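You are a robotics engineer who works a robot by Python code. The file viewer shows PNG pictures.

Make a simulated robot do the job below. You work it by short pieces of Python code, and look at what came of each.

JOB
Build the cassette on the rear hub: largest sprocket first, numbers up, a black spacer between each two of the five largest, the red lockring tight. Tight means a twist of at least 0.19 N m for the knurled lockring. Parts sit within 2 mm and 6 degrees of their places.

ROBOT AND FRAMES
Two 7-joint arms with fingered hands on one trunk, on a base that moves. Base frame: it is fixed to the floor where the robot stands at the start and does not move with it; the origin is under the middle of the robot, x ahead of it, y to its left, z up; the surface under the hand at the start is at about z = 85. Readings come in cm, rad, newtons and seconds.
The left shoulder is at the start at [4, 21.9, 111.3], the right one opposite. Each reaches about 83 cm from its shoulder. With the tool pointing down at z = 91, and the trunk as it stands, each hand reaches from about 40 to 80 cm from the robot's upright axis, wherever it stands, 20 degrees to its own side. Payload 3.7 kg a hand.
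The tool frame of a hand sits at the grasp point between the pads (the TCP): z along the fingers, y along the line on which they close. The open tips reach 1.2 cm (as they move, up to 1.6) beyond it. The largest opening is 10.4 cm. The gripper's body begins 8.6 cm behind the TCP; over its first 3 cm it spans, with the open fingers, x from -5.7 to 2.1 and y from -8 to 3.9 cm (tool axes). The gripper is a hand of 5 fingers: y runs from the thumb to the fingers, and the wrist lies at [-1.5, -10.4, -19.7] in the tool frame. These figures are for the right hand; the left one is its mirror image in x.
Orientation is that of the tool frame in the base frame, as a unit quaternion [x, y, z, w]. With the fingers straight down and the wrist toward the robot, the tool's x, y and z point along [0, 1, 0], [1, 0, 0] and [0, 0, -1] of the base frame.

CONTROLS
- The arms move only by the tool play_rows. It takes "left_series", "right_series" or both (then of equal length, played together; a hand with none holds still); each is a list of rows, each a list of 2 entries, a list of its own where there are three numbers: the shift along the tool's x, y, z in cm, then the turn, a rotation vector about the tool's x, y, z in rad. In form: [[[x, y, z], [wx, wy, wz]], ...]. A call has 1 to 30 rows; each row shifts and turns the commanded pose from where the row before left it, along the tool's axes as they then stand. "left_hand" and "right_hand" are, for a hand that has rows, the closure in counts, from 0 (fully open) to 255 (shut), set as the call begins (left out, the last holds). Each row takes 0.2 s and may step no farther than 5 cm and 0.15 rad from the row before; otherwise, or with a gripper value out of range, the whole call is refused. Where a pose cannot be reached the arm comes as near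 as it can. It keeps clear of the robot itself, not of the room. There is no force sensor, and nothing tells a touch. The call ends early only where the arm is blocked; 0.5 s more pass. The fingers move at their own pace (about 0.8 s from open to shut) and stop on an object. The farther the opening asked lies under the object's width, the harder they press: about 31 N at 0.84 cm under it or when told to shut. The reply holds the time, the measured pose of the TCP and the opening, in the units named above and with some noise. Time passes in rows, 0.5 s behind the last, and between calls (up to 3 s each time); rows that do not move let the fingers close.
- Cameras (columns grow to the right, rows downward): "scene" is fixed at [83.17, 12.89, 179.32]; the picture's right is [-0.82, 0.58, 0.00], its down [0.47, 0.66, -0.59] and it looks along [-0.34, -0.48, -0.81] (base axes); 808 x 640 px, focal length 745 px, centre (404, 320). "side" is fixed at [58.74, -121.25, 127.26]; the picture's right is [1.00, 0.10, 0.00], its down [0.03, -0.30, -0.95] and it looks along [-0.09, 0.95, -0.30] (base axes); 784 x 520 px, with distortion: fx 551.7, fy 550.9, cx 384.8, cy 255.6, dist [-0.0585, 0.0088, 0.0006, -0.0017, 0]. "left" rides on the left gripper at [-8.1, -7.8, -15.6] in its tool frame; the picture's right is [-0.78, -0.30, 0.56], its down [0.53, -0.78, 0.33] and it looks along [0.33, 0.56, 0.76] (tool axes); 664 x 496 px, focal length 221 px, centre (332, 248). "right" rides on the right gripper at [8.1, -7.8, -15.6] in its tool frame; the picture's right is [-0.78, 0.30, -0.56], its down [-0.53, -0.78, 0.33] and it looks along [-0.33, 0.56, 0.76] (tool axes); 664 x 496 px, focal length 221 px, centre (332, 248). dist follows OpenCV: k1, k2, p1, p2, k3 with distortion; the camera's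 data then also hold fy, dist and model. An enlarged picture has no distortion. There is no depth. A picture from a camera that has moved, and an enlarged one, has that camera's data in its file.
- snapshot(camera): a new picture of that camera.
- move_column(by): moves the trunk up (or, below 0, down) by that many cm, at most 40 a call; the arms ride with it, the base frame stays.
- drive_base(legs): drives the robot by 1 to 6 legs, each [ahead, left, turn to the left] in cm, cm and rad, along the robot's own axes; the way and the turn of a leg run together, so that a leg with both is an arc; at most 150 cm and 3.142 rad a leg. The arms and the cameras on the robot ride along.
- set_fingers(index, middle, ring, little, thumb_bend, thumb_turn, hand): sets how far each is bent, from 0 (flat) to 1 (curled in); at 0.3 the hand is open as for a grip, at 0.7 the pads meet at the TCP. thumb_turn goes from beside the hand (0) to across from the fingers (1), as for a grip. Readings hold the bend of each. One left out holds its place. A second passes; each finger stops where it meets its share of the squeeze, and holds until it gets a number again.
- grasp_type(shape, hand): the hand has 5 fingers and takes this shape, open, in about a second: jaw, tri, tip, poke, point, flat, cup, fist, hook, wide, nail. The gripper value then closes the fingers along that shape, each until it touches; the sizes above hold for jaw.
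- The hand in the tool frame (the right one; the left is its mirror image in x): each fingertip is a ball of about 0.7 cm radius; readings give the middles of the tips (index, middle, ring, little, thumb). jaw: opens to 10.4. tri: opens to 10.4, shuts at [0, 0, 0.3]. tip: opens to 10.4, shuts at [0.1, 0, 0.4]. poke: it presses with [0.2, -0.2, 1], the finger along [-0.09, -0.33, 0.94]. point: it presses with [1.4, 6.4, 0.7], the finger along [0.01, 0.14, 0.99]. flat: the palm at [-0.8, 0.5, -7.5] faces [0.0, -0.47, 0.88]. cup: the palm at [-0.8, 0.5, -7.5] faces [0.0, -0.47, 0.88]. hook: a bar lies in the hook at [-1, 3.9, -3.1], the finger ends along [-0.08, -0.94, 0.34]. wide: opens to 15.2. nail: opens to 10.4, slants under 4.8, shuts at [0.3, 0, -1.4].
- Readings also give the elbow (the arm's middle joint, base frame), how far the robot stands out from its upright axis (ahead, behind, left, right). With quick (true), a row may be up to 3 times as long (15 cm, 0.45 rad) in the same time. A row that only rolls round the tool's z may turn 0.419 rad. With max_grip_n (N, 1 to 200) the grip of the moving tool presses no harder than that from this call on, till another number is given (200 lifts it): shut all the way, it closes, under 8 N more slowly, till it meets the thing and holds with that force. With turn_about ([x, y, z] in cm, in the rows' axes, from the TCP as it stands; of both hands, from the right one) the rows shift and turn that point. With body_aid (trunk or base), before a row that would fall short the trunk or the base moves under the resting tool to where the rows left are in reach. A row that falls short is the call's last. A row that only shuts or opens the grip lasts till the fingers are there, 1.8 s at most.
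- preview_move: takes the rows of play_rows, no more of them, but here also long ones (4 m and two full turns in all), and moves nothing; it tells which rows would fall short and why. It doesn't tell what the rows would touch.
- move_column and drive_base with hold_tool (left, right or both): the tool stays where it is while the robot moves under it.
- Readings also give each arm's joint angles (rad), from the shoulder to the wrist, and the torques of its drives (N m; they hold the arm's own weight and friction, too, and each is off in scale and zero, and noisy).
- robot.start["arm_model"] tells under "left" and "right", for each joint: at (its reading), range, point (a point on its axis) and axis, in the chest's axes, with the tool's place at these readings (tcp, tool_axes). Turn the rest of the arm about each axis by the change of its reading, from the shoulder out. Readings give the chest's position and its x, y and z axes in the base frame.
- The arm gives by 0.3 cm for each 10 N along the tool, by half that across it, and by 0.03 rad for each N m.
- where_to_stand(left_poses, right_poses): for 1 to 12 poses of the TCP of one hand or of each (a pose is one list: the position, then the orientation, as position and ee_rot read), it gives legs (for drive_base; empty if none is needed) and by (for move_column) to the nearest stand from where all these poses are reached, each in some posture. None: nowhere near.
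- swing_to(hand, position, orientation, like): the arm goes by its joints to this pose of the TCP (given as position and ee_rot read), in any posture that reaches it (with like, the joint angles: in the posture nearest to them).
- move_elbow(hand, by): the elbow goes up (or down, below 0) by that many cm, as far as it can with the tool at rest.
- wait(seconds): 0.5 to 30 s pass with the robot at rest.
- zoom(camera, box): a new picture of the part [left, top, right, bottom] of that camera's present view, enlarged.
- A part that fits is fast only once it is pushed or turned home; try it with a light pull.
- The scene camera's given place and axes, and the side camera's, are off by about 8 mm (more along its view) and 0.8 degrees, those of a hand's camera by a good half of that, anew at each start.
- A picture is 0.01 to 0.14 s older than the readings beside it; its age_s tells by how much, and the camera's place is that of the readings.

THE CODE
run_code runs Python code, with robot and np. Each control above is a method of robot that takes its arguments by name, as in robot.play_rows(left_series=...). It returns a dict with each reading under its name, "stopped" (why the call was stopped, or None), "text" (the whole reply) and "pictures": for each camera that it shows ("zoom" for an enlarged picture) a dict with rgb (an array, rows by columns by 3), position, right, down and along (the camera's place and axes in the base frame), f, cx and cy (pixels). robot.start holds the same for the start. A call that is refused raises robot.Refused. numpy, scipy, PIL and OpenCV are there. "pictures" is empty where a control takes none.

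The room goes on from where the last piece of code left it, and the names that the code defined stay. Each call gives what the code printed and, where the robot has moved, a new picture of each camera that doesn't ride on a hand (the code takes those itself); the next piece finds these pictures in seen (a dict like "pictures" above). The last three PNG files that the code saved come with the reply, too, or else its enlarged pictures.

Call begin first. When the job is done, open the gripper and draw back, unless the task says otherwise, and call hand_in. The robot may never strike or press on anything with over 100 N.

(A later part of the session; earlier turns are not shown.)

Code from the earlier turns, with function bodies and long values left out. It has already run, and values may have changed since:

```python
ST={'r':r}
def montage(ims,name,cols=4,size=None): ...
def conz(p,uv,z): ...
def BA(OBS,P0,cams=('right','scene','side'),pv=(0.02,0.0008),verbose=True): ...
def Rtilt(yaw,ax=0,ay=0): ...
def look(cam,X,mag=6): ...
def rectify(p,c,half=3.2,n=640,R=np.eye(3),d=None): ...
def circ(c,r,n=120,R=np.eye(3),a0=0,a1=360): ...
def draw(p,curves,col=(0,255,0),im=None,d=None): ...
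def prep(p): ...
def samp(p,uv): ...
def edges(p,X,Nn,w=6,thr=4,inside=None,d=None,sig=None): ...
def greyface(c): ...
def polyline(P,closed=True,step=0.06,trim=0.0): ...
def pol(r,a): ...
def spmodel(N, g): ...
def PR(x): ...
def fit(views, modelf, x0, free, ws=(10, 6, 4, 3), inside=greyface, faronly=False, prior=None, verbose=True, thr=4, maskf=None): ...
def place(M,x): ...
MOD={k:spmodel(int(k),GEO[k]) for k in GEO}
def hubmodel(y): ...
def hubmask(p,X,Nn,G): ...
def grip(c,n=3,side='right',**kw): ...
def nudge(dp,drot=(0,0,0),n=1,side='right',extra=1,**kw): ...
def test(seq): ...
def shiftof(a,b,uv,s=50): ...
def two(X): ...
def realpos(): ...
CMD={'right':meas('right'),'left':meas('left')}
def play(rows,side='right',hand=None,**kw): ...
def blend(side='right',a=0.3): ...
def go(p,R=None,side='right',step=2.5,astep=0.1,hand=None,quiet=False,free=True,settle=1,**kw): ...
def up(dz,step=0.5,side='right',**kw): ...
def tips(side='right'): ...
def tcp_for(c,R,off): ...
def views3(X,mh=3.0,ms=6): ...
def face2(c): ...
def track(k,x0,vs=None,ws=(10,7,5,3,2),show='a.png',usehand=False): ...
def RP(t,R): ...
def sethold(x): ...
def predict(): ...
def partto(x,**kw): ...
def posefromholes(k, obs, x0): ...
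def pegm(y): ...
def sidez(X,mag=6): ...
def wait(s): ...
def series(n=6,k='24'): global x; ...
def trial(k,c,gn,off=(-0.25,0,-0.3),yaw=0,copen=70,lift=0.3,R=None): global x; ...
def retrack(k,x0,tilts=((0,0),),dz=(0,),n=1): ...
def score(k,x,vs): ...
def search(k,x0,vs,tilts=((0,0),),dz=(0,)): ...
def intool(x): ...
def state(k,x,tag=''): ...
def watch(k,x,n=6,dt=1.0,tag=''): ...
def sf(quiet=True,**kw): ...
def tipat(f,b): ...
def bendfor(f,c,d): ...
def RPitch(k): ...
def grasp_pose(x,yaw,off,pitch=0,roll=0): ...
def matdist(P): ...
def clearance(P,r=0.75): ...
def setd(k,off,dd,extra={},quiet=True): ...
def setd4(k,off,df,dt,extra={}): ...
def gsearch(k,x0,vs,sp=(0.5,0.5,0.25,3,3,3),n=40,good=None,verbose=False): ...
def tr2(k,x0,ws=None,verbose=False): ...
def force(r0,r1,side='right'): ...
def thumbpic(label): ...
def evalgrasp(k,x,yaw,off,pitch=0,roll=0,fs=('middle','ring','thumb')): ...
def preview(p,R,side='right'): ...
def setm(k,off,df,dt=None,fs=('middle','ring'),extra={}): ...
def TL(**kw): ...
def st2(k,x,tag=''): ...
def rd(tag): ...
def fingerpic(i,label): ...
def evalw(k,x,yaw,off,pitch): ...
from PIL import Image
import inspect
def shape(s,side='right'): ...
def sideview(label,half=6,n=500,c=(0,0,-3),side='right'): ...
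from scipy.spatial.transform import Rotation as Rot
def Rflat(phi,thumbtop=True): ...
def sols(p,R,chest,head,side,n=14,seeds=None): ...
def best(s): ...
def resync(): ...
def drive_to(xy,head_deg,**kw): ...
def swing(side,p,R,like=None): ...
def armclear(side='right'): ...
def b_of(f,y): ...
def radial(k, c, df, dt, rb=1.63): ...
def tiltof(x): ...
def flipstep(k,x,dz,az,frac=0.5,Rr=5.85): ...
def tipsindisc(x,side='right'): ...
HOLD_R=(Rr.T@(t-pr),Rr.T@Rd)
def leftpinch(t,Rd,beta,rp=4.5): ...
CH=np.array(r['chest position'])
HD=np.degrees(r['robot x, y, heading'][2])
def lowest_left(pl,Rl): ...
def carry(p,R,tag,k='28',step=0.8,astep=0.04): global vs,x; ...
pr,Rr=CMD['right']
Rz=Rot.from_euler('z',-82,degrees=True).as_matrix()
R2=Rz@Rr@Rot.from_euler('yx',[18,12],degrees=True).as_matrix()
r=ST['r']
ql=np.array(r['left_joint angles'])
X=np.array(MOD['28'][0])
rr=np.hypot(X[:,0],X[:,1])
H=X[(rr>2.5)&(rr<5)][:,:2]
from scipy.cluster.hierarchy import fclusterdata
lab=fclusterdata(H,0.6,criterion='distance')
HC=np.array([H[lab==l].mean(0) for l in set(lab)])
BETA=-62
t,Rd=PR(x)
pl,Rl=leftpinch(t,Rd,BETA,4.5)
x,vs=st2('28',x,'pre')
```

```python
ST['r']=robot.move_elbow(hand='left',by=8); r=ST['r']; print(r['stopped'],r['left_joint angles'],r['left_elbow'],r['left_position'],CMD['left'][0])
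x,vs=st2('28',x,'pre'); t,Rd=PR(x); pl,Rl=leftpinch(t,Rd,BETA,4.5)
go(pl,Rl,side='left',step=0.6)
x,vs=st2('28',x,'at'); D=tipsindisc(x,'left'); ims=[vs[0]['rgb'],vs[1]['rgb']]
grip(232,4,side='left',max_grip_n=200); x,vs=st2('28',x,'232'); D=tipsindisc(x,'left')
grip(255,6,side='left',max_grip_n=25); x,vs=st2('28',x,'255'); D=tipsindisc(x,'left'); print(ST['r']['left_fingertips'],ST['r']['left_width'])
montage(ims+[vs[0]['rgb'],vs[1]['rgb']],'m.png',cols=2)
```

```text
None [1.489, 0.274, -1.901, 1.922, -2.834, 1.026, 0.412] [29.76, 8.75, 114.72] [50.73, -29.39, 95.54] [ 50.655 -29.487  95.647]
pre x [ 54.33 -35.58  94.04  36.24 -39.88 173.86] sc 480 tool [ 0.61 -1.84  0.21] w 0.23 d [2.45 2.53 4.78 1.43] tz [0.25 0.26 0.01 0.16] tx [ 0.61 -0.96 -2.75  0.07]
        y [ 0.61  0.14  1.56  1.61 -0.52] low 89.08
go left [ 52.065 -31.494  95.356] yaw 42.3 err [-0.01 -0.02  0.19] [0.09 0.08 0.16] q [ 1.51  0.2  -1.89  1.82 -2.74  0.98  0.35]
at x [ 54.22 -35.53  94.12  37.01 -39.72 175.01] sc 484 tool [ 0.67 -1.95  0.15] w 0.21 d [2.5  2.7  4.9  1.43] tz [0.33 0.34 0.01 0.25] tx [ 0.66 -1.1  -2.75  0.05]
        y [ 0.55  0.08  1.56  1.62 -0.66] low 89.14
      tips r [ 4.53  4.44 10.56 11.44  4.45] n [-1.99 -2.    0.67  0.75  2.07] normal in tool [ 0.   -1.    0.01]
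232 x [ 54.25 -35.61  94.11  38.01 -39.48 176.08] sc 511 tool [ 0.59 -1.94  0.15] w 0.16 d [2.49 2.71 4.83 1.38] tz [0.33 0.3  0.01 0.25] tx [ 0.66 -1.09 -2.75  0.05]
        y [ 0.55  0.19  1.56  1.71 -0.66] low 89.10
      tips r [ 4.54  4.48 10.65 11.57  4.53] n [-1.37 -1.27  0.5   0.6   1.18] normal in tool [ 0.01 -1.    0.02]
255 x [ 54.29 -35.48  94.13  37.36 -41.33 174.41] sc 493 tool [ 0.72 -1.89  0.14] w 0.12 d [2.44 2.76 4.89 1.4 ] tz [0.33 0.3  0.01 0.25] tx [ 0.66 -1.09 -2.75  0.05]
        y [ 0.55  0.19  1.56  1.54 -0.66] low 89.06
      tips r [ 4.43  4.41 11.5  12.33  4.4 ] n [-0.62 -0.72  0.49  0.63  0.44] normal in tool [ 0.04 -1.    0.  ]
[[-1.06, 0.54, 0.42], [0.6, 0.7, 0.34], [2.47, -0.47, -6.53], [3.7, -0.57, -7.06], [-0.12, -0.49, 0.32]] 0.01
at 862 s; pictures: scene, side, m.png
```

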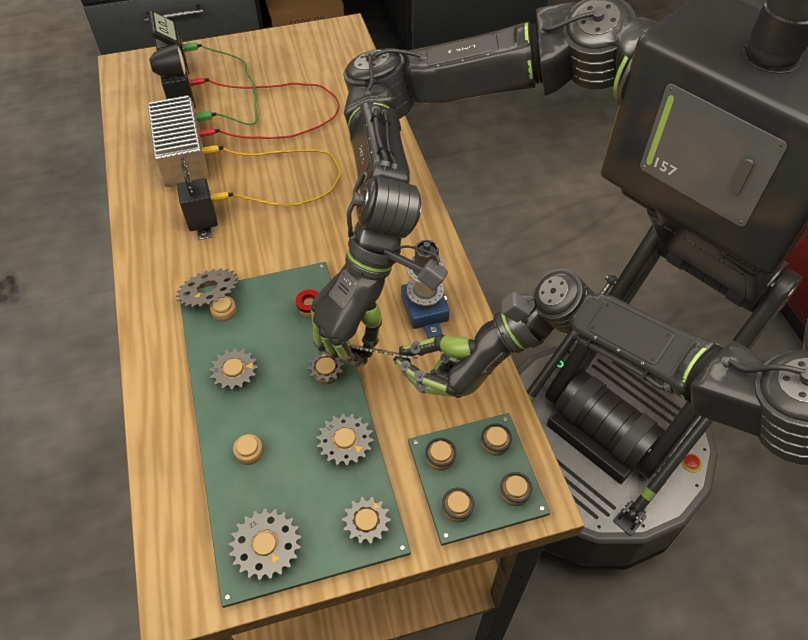

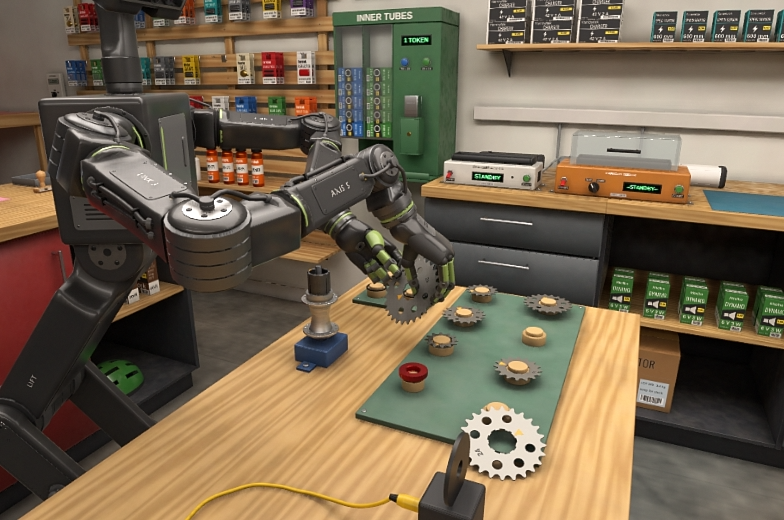

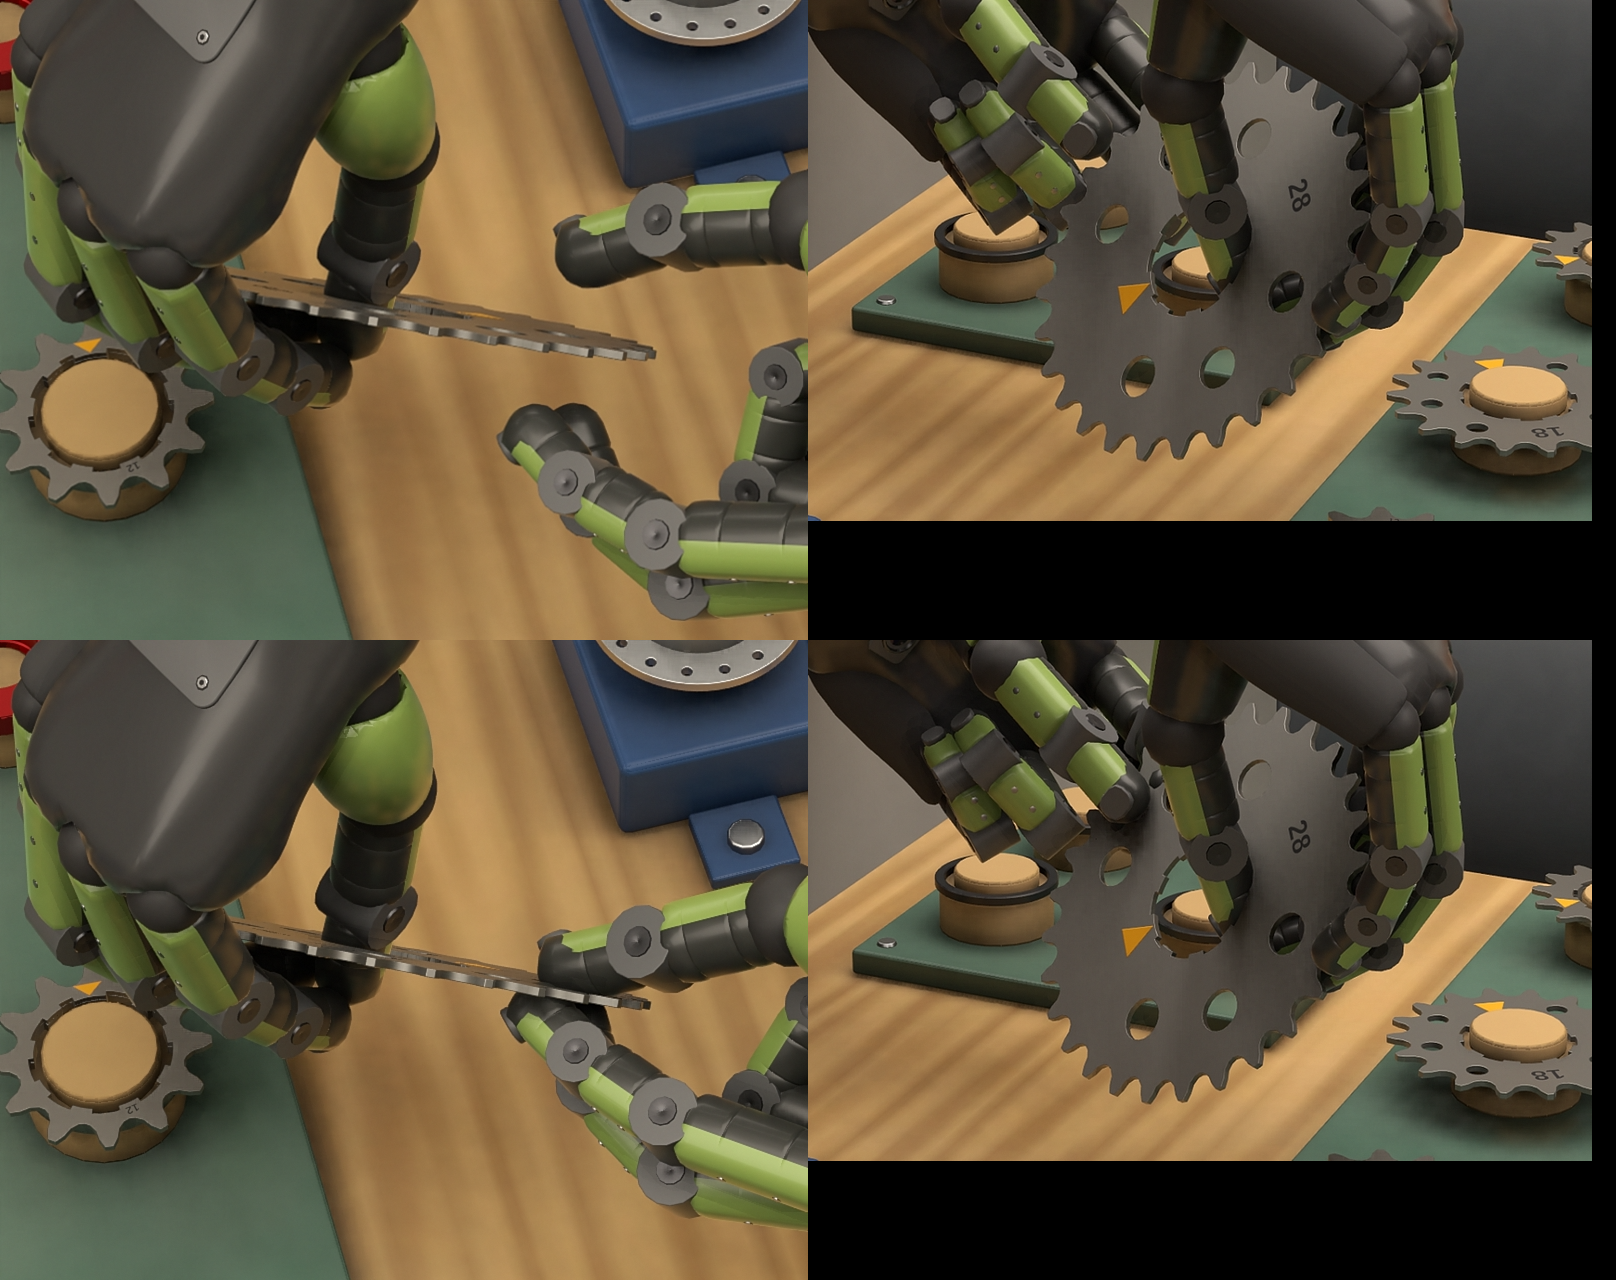

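```python
HL={}
def inleft(x,side='left',store=True):
    p,R=CMD[side]; t,Rd=PR(x); c=R.T@(t-p); M=R.T@Rd
    if store: HL[side]=(c,M)
    r=ST['r']
    print('      in',side,np.round(c,2),'n',np.round(M[:,2],3),'zero dir %.1f'%np.degrees(np.arctan2(M[0,0],M[2,0])),np.round(np.array(r[side+'_fingertips'])[[0,1,4]],2).tolist())
def predL(side='left'):
    p,R=CMD[side]; c,M=HL[side]; return RP(p+R@c,R@M)
def trk(k,x,tag='',ws=(10,7,5,3,2)):
    xx,vs=tr2(k,x,ws=ws)
    try: sc=score(MOD[k],xx,vs)
    except Exception as e: sc=-1
    print(tag,np.round(xx,2),'sc',sc); return xx,vs
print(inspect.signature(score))
inleft(x)
grip(228,4); x,vs=st2('28',x,'228'); inleft(x)
grip(212,4); x,vs=st2('28',x,'212'); inleft(x); D=tipsindisc(x)
wait(2); x,vs=st2('28',x,'w'); inleft(x)
montage([vs[0]['rgb'],vs[1]['rgb']],'m.png',cols=2)
```

```text
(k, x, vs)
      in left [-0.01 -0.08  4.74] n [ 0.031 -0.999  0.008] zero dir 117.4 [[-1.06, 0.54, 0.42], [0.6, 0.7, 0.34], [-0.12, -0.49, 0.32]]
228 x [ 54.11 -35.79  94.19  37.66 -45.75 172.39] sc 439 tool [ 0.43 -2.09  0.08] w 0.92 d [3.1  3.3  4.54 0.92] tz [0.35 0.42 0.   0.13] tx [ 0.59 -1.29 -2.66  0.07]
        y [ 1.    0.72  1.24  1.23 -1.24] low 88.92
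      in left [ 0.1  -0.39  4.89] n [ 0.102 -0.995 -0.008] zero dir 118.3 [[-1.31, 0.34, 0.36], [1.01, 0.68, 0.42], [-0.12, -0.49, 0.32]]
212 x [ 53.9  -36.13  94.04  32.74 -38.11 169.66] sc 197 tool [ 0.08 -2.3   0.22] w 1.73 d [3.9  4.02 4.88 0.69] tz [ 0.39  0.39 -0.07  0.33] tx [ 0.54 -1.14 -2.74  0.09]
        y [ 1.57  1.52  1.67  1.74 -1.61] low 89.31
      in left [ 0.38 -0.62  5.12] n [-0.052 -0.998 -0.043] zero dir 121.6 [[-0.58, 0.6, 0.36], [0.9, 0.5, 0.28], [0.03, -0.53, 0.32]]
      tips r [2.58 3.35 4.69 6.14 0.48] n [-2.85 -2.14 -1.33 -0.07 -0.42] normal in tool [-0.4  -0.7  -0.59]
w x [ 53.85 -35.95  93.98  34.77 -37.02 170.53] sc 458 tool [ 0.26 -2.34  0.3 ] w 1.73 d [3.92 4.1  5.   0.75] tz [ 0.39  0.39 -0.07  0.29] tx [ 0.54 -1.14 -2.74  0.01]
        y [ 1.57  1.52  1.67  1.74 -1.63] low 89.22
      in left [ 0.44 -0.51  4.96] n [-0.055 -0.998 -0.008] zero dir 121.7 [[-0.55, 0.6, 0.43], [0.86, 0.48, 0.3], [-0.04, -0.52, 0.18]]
at 867 s; pictures: scene, side, m.png
```

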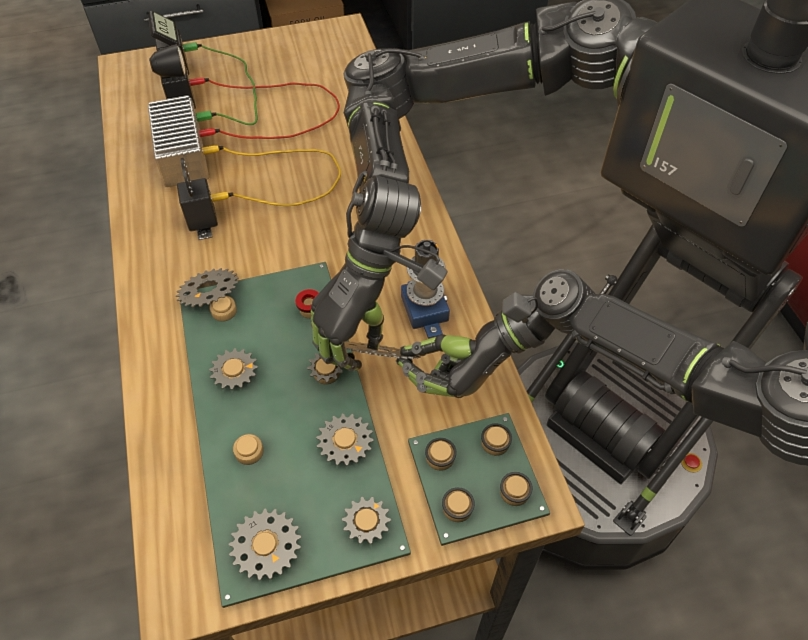

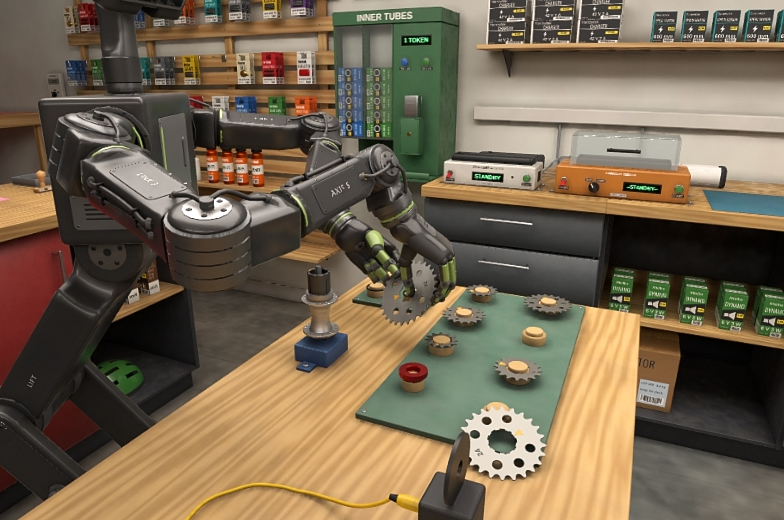

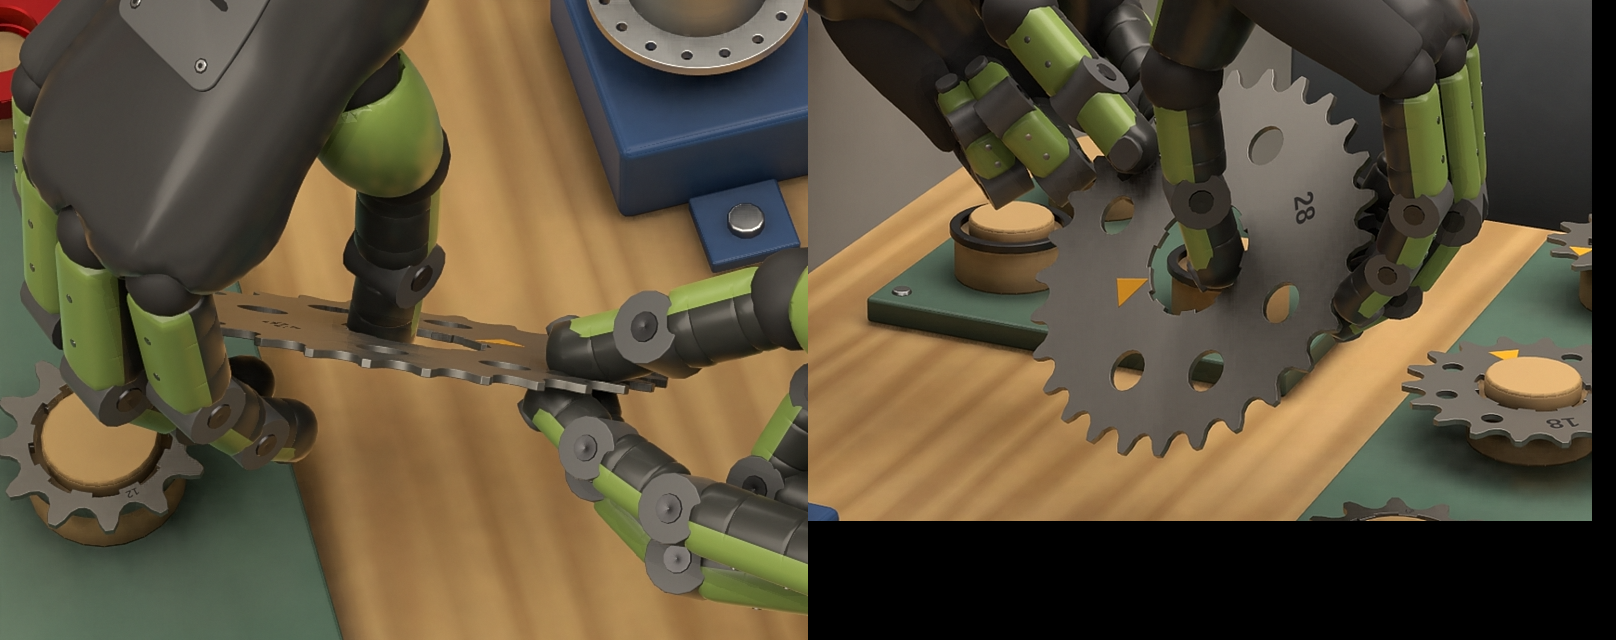

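```python
grip(196,4); x,vs=st2('28',x,'196'); inleft(x); D=tipsindisc(x)
for i in range(4):
    wait(1.5); x,vs=st2('28',x,'w'); inleft(x)
D=tipsindisc(x)
montage([vs[0]['rgb'],vs[1]['rgb']],'m.png',cols=2)
```

```text
196 x [ 53.88 -35.81  93.86  36.79 -38.93 170.53] sc 455 tool [ 0.38 -2.27  0.43] w 2.39 d [4.2  4.51 5.29 0.49] tz [ 0.41  0.43 -0.01  0.25] tx [ 0.62 -1.18 -2.67  0.02]
        y [ 1.92  1.96  2.05  2.16 -1.95] low 88.92
      in left [ 0.49 -0.34  4.9 ] n [-0.01  -1.     0.012] zero dir 121.8 [[-0.74, 0.52, 0.39], [0.64, 0.61, 0.27], [0.08, -0.55, 0.24]]
      tips r [2.98 3.96 5.16 6.67 0.55] n [-2.88 -2.09 -1.23  0.08  0.17] normal in tool [-0.46 -0.69 -0.55]
w x [ 53.62 -35.74  93.41  38.54 -46.16 167.32] sc 414 tool [ 0.42 -2.46  0.92] w 2.42 d [4.39 4.7  5.47 0.65] tz [ 0.41  0.43 -0.01  0.25] tx [ 0.62 -1.18 -2.67  0.02]
        y [ 1.92  1.96  2.05  2.16 -1.95] low 88.09
      in left [ 1.   -0.19  4.84] n [ 0.114 -0.993  0.003] zero dir 123.6 [[-1.16, 0.46, 0.35], [1.35, 0.72, 0.39], [0.39, -0.44, 0.12]]
w x [ 53.51 -35.61  93.22  39.35 -41.83 166.06] sc 548 tool [ 0.54 -2.54  1.14] w 2.39 d [4.46 4.82 5.6  0.79] tz [ 0.41  0.43 -0.01  0.25] tx [ 0.62 -1.18 -2.67  0.02]
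        y [ 1.92  1.96  2.05  2.16 -1.95] low 88.05
      in left [ 1.2  -0.08  4.74] n [ 0.053 -0.998  0.034] zero dir 126.3 [[-0.79, 0.51, 0.35], [1.31, 0.56, 0.3], [0.28, -0.49, 0.21]]
w x [ 53.98 -36.23  93.63  36.62 -44.71 164.66] sc 162 tool [-0.06 -2.17  0.61] w 2.39 d [4.15 4.28 4.96 0.23] tz [ 0.41  0.43 -0.01  0.25] tx [ 0.62 -1.18 -2.67  0.02]
        y [ 1.92  1.96  2.05  2.16 -1.95] low 88.45
      in left [ 0.65 -0.38  5.36] n [ 0.079 -0.997 -0.018] zero dir 126.0 [[-0.99, 0.34, 0.23], [0.66, 0.68, 0.3], [0.11, -0.47, 0.31]]
w x [ 53.81 -36.21  93.68  40.88 -44.46 166.12] sc 354 tool [-0.03 -2.35  0.58] w 2.39 d [4.31 4.46 5.13 0.4 ] tz [ 0.41  0.43 -0.01  0.25] tx [ 0.62 -1.18 -2.67  0.02]
        y [ 1.92  1.96  2.05  2.16 -1.95] low 88.36
      in left [ 0.72 -0.5   5.24] n [ 0.105 -0.994  0.043] zero dir 126.0 [[-0.67, 0.45, 0.21], [0.81, 0.62, 0.21], [0.02, -0.61, 0.28]]
      tips r [2.72 3.71 4.92 6.47 0.55] n [-3.28 -2.42 -1.54 -0.28 -0.05] normal in tool [-0.5  -0.74 -0.45]
at 874 s; pictures: scene, side, m.png
```

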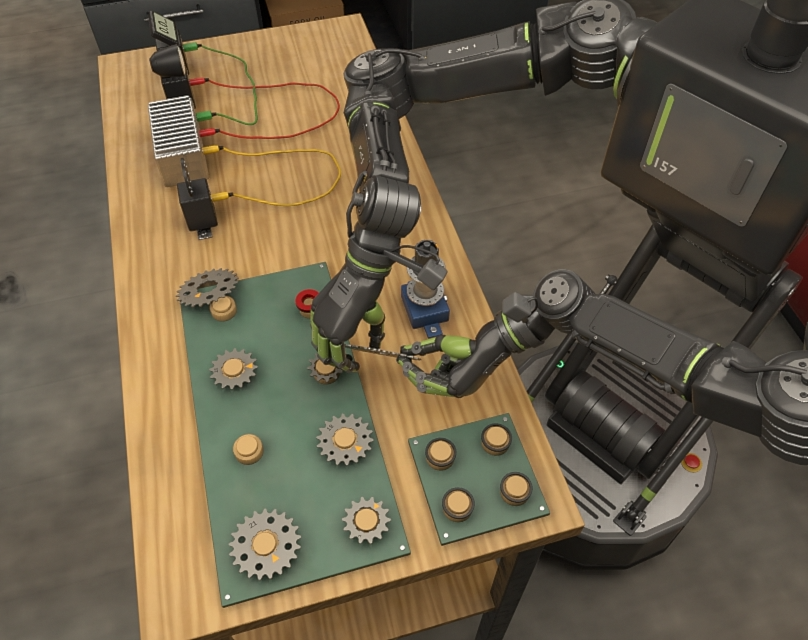

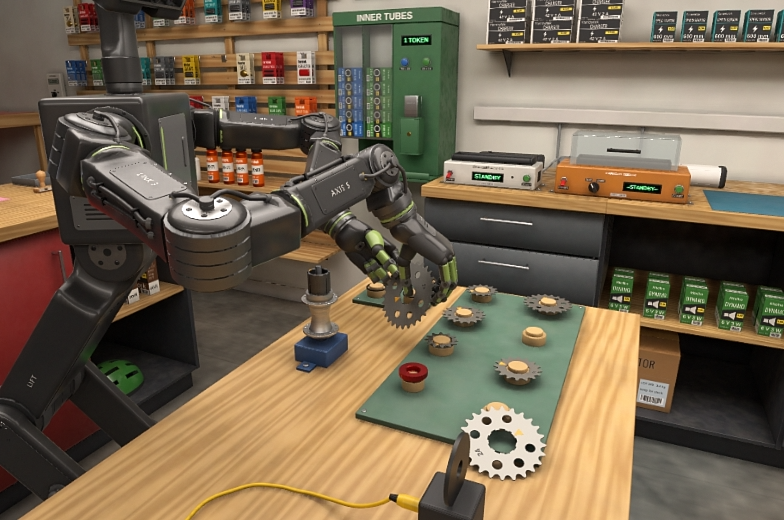

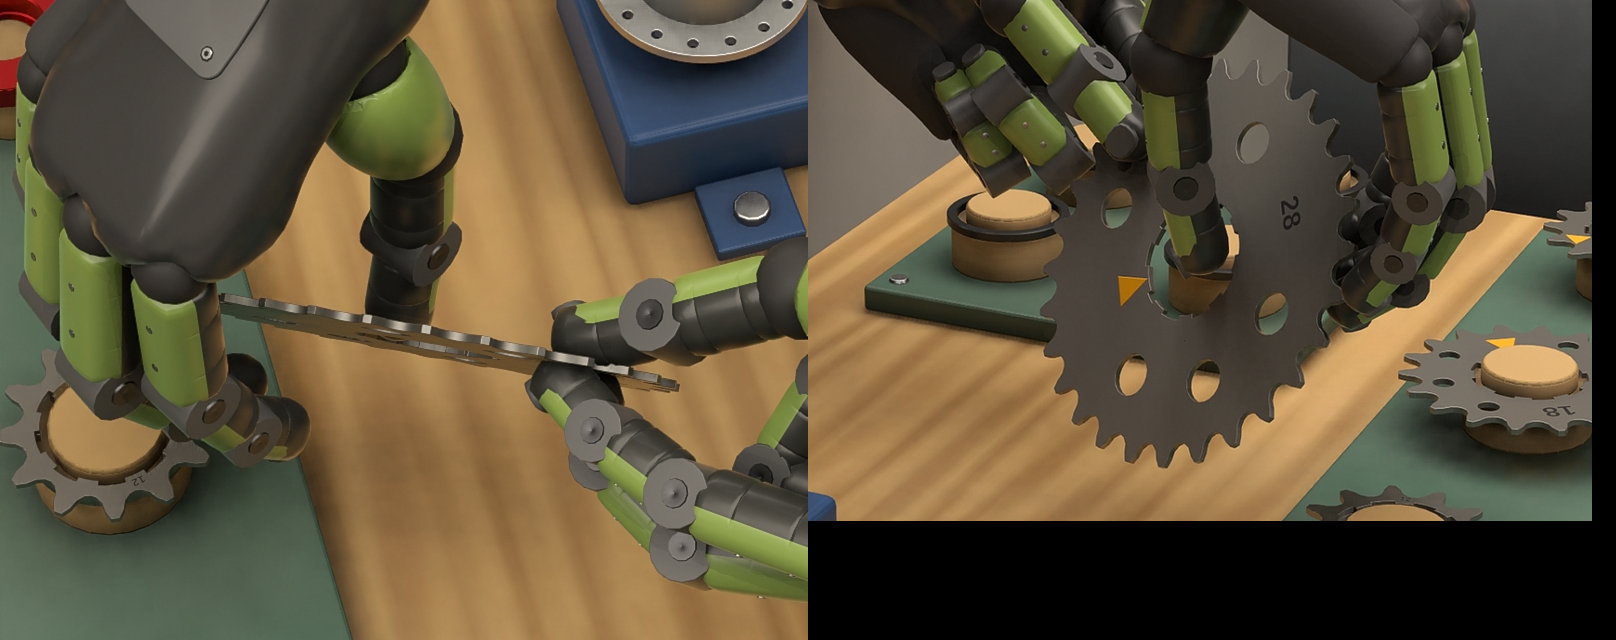

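```python
grip(222,2)
def sample(side,n=5):
    A=[]
    for i in range(n):
        wait(0.5); A.append(np.array(ST['r'][side+'_fingertips'])[[0,1,4]].ravel())
    A=np.array(A); print('   mean',np.round(A.mean(0),2),'range',np.round(np.ptp(A,axis=0),2),ST['r'][side+'_bend'])
grip(255,2,side='left',max_grip_n=10); sample('left',4)
x,vs=st2('28',x,'10N'); inleft(x)
montage([vs[0]['rgb'],vs[1]['rgb']],'m.png',cols=2)
```

```text
mean [-0.85  0.51  0.4   0.9   0.68  0.42 -0.07 -0.57  0.32] range [0.07 0.21 0.   0.04 0.17 0.06 0.21 0.03 0.02] [0.7, 0.7, 1.0, 1.0, 0.7, 1.0]
10N x [ 54.16 -35.66  93.94  38.15 -43.36 172.08] sc 417 tool [ 0.53 -2.    0.33] w 1.29 d [3.39 3.71 4.91 0.94] tz [ 0.44  0.43 -0.07  0.35] tx [ 0.6  -1.11 -2.82  0.02]
        y [ 1.39  1.33  1.59  1.12 -1.21] low 88.75
      in left [ 0.23 -0.14  4.88] n [ 0.068 -0.998  0.01 ] zero dir 119.4 [[-0.83, 0.46, 0.4], [0.91, 0.72, 0.44], [-0.02, -0.58, 0.32]]
at 879 s; pictures: scene, side, m.png
```

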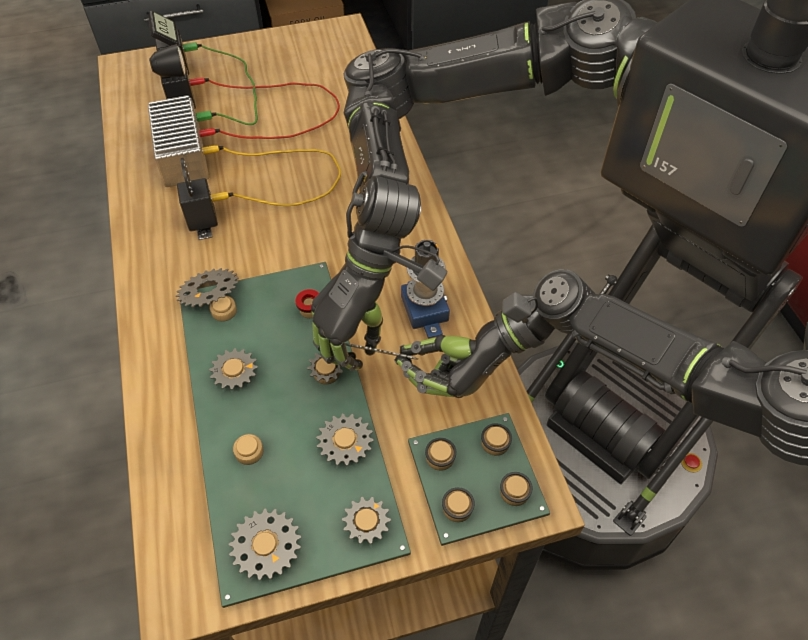

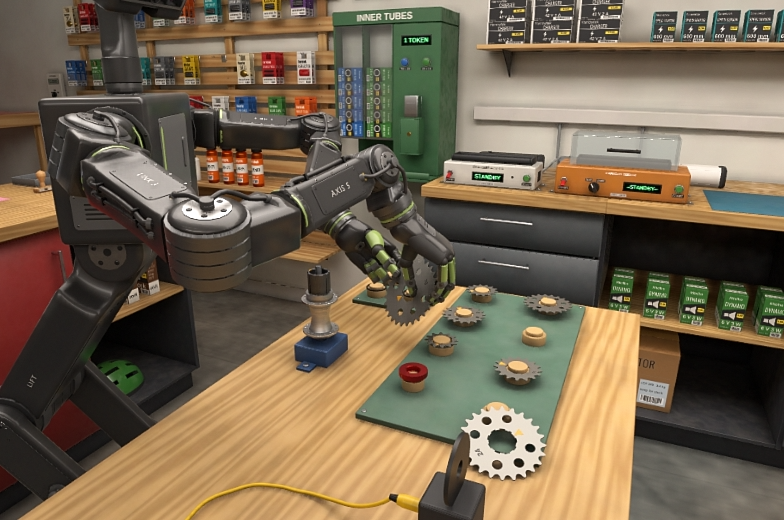

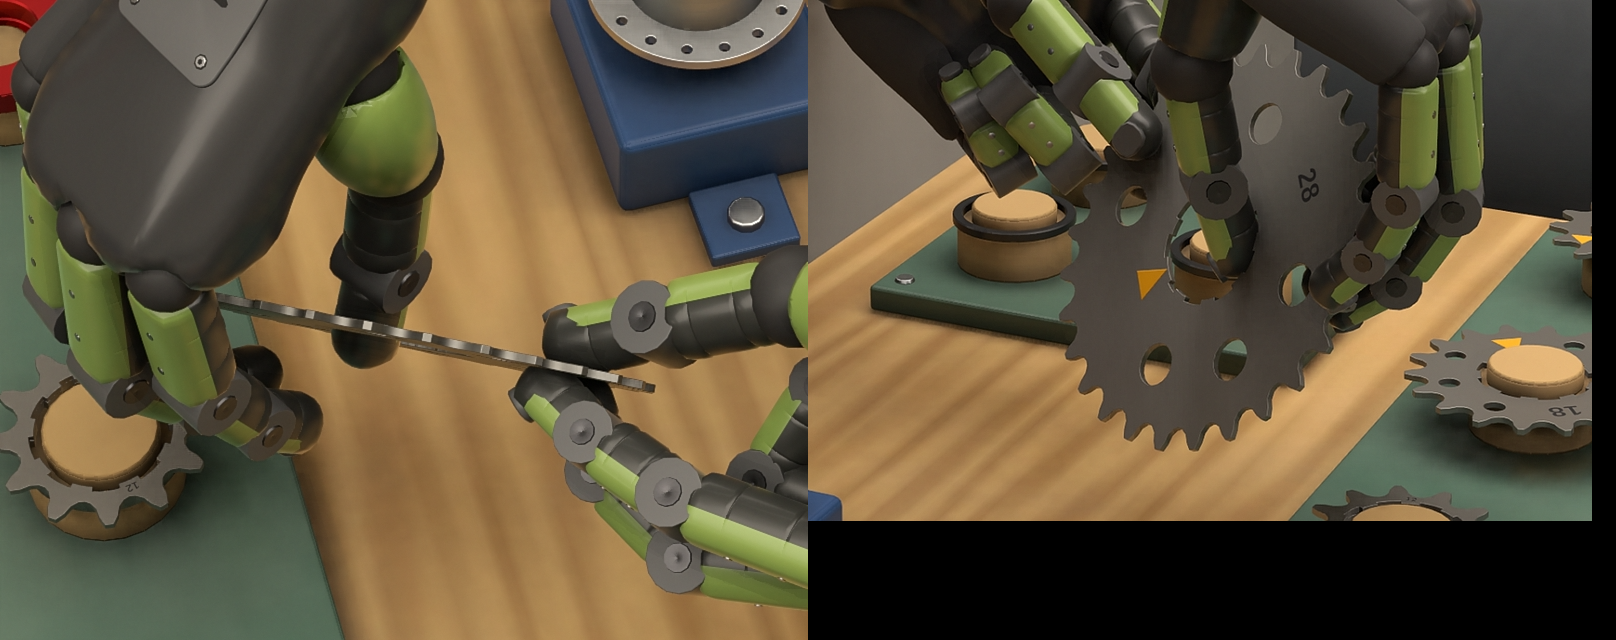

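```python
grip(255,1,side='left',max_grip_n=200)
sample('left',3)
ST['r']=robot.set_fingers(hand='left',index=.705,middle=.70,thumb_bend=.705); print(ST['r']['left_fingertips'],ST['r']['left_bend'])
sample('left',5)
x,vs=st2('28',x,'sf'); inleft(x); D=tipsindisc(x,'left')
montage([vs[0]['rgb'],vs[1]['rgb']],'m.png',cols=2)
```

```text
mean [-0.71  0.43  0.38  0.97  0.58  0.45  0.05 -0.48  0.3 ] range [0.18 0.04 0.03 0.   0.   0.   0.   0.   0.  ] [0.7, 0.7, 1.0, 1.0, 0.7, 1.0]
[[-0.56, 0.77, 0.38], [0.97, 0.58, 0.45], [2.49, -0.38, -6.61], [3.74, -0.57, -7.17], [0.38, -0.77, 0.14]] [0.7, 0.7, 1.0, 1.0, 0.69, 1.0]
   mean [-0.56  0.8   0.5   1.42  0.85  0.52  0.06 -0.62  0.2 ] range [0. 0. 0. 0. 0. 0. 0. 0. 0.] [0.68, 0.67, 1.0, 1.0, 0.71, 1.0]
sf x [ 53.96 -36.48  93.84  37.08 -40.68 170.14] sc 203 tool [-0.28 -2.24  0.39] w 1.31 d [3.74 3.8  4.44 0.8 ] tz [0.44 0.4  0.1  0.2 ] tx [ 0.6  -1.08 -2.68 -0.05]
        y [ 1.39  1.47  1.5   1.73 -1.48] low 88.80
      in left [ 0.54 -0.65  5.49] n [ 0.019 -1.     0.007] zero dir 121.8 [[-0.56, 0.8, 0.5], [1.42, 0.85, 0.52], [0.06, -0.62, 0.2]]
      tips r [ 5.22  5.15 12.36 13.15  5.43] n [-1.29 -1.3  -0.06  0.16  0.14] normal in tool [ 0.02 -1.    0.  ]
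at 885 s; pictures: scene, side, m.png
```

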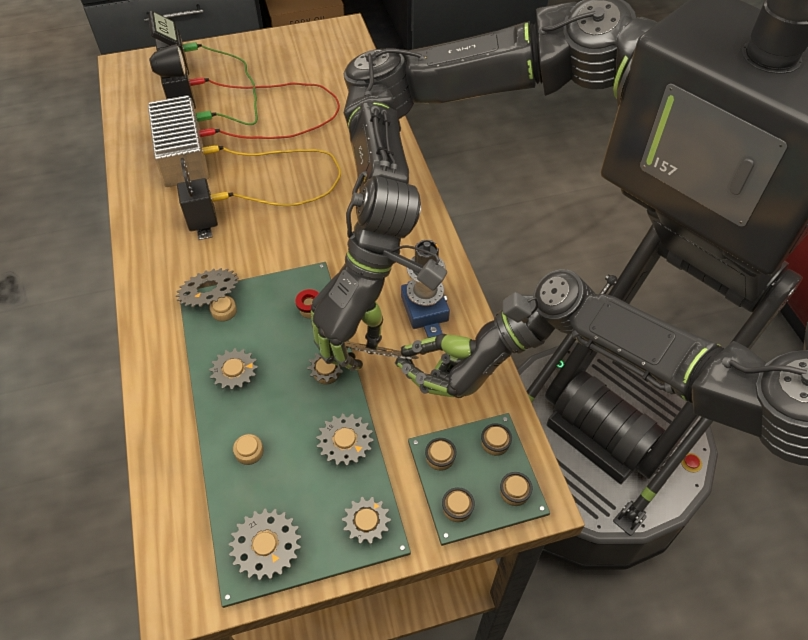

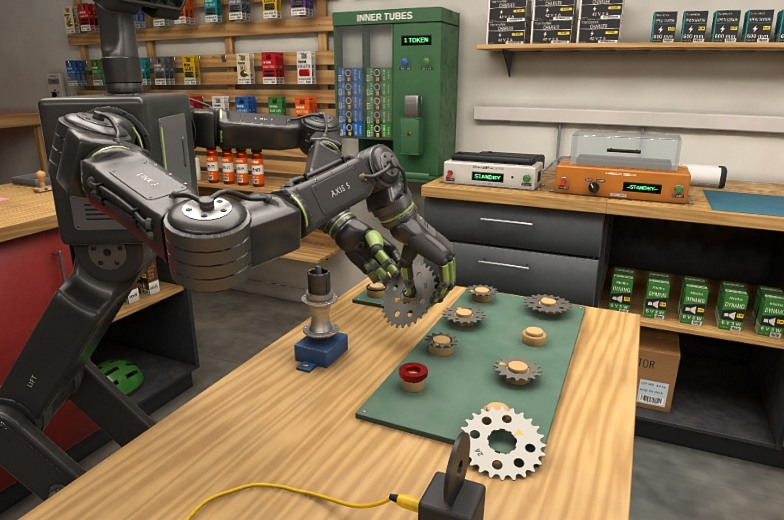

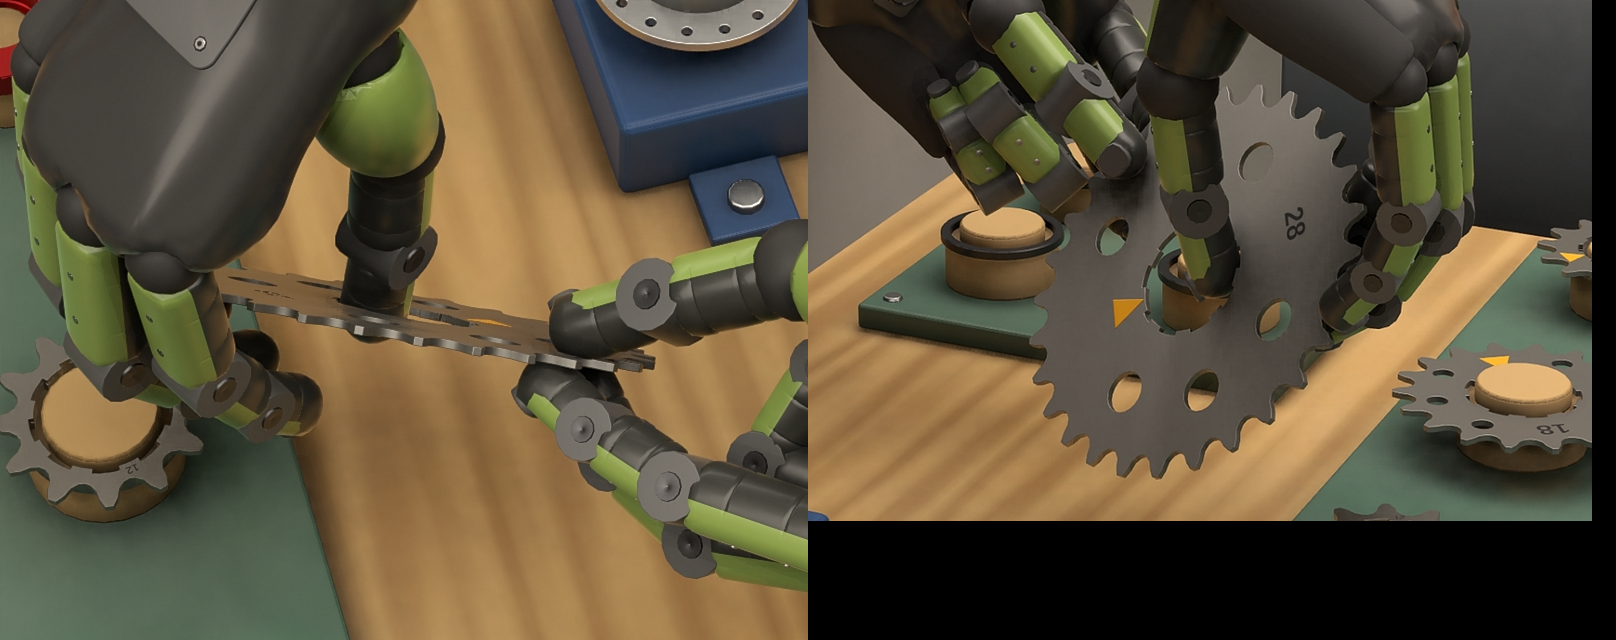

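```python
def rob(k,x0,tag='',n=10,sp=(0.2,0.2,0.2,2.5,2.5,2)):
    vs=[look('scene',x0[:3]),look('side',x0[:3])]
    b=gsearch(k,x0,vs,sp=sp,n=n)
    xx=[a for a in b if np.size(a)==6][0] if isinstance(b,tuple) else b
    print(tag,np.round(xx,2),'sc',score(k,xx,vs)); return np.array(xx),vs
xg=np.array([54.0,-35.75,93.7,37,-40.5,170.])
x,vs=rob('28',xg,'rob'); inleft(x); D=tipsindisc(x,'left'); D=tipsindisc(x)
grip(255,4,side='left',max_grip_n=200); sample('left',4)
x,vs=rob('28',x,'200N'); inleft(x); D=tipsindisc(x,'left'); D=tipsindisc(x)
montage([vs[0]['rgb'],vs[1]['rgb']],'m.png',cols=2)
```

```text
rob [ 53.93 -35.76  93.53  35.1  -39.52 170.45] sc 502
      in left [ 0.71 -0.09  4.97] n [-0.013 -1.    -0.016] zero dir 121.1 [[-0.56, 0.8, 0.5], [1.42, 0.85, 0.52], [0.06, -0.62, 0.2]]
      tips r [ 4.79  4.63 11.81 12.6   4.92] n [-0.59 -0.66  0.71  0.9   0.83] normal in tool [-0.01 -1.   -0.02]
      tips r [2.61 3.52 4.73 6.34 0.97] n [-2.33 -1.63 -0.79  0.47  0.11] normal in tool [-0.43 -0.71 -0.56]
   mean [-0.85  0.68  0.36  0.83  0.62  0.39 -0.17 -0.35  0.12] range [0. 0. 0. 0. 0. 0. 0. 0. 0.] [0.7, 0.7, 1.0, 1.0, 0.72, 1.0]
200N [ 53.88 -35.73  93.72  33.04 -36.89 168.04] sc 521
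      in left [ 0.59 -0.22  4.87] n [-0.069 -0.997 -0.033] zero dir 123.7 [[-0.85, 0.68, 0.36], [0.83, 0.62, 0.39], [-0.17, -0.35, 0.12]]
      tips r [ 4.88  4.61 11.72 12.5   4.9 ] n [-0.44 -0.49  0.77  0.67  0.55] normal in tool [-0.07 -1.   -0.04]
      tips r [2.67 3.58 4.71 6.42 0.93] n [-2.34 -1.69 -0.81  0.68 -0.11] normal in tool [-0.41 -0.68 -0.61]
at 888 s; pictures: scene, side, m.png
```

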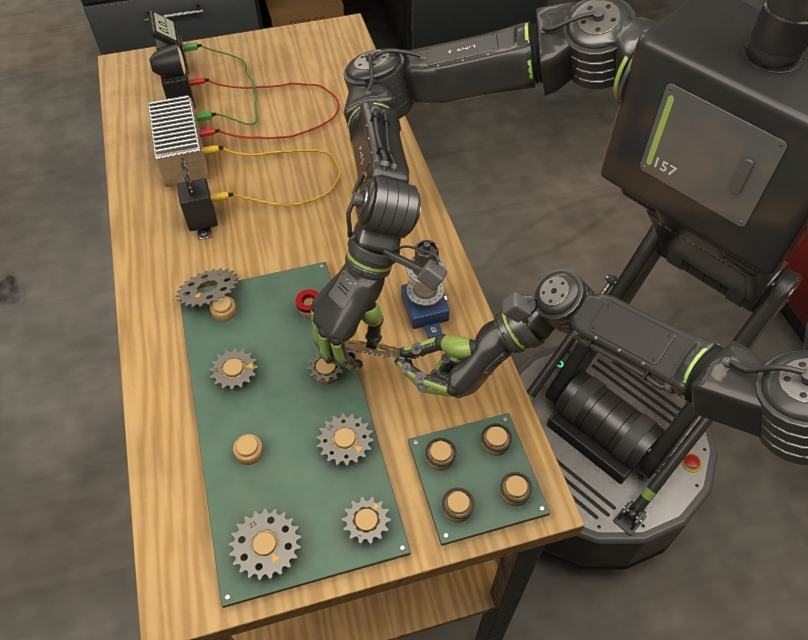

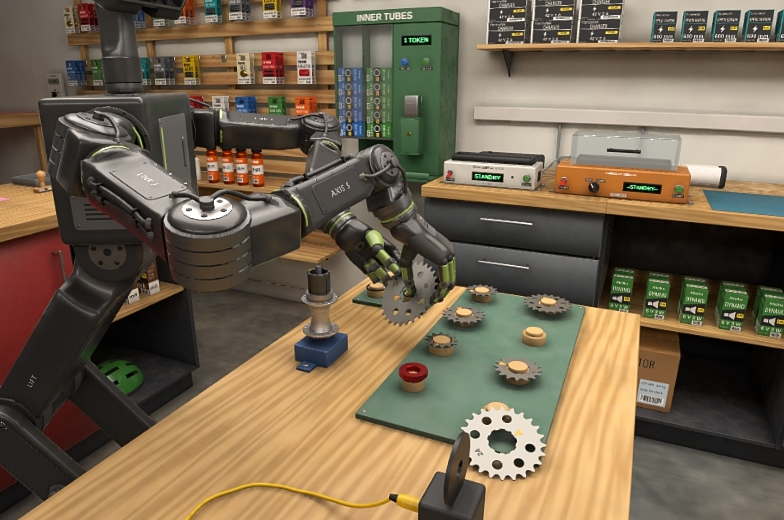

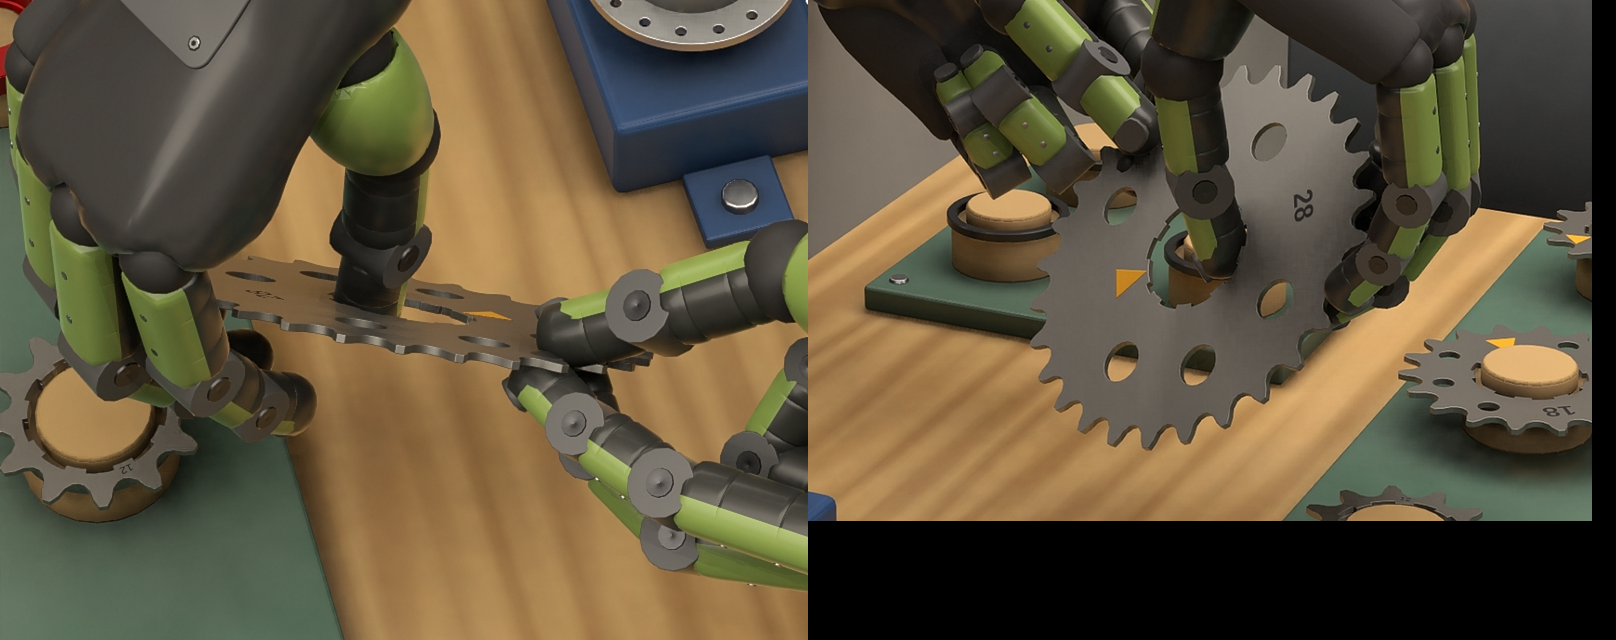

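```python
grip(200,3); sample('left',3)
x,vs=rob('28',x,'200'); inleft(x); D=tipsindisc(x)
sample('left',6)
x,vs=rob('28',x,'200'); inleft(x); D=tipsindisc(x,'left'); D=tipsindisc(x)
montage([vs[0]['rgb'],vs[1]['rgb']],'m.png',cols=2)
```

```text
mean [-0.85  0.68  0.36  0.91  0.66  0.4  -0.32 -0.3   0.12] range [0. 0. 0. 0. 0. 0. 0. 0. 0.] [0.69, 0.7, 1.0, 1.0, 0.72, 1.0]
200 [ 53.78 -35.74  93.72  31.73 -36.68 166.65] sc 530
      in left [ 0.66 -0.28  4.82] n [-0.081 -0.995 -0.051] zero dir 124.8 [[-0.85, 0.68, 0.36], [0.91, 0.66, 0.4], [-0.32, -0.3, 0.12]]
      tips r [3.03 3.87 5.12 6.81 0.64] n [-2.68 -2.01 -1.2   0.11  0.09] normal in tool [-0.39 -0.68 -0.62]
   mean [-1.01  0.92  0.51  1.    0.55  0.4  -0.5  -0.21  0.1 ] range [0.19 0.21 0.22 0.37 0.27 0.21 0.27 0.27 0.1 ] [0.66, 0.7, 1.0, 1.0, 0.74, 1.0]
200 [ 53.7  -35.58  93.88  29.78 -34.49 165.42] sc 126
      in left [ 0.57 -0.34  4.61] n [-0.129 -0.989 -0.068] zero dir 126.2 [[-1.04, 0.97, 0.53], [1.19, 0.6, 0.38], [-0.38, -0.15, 0.08]]
      tips r [ 4.61  4.42 11.46 12.25  4.72] n [-0.59 -0.5   0.92  0.77  0.47] normal in tool [-0.13 -0.99 -0.07]
      tips r [3.16 4.01 5.27 6.96 0.77] n [-2.66 -2.02 -1.24  0.09  0.02] normal in tool [-0.36 -0.66 -0.66]
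at 894 s; pictures: scene, side, m.png
```

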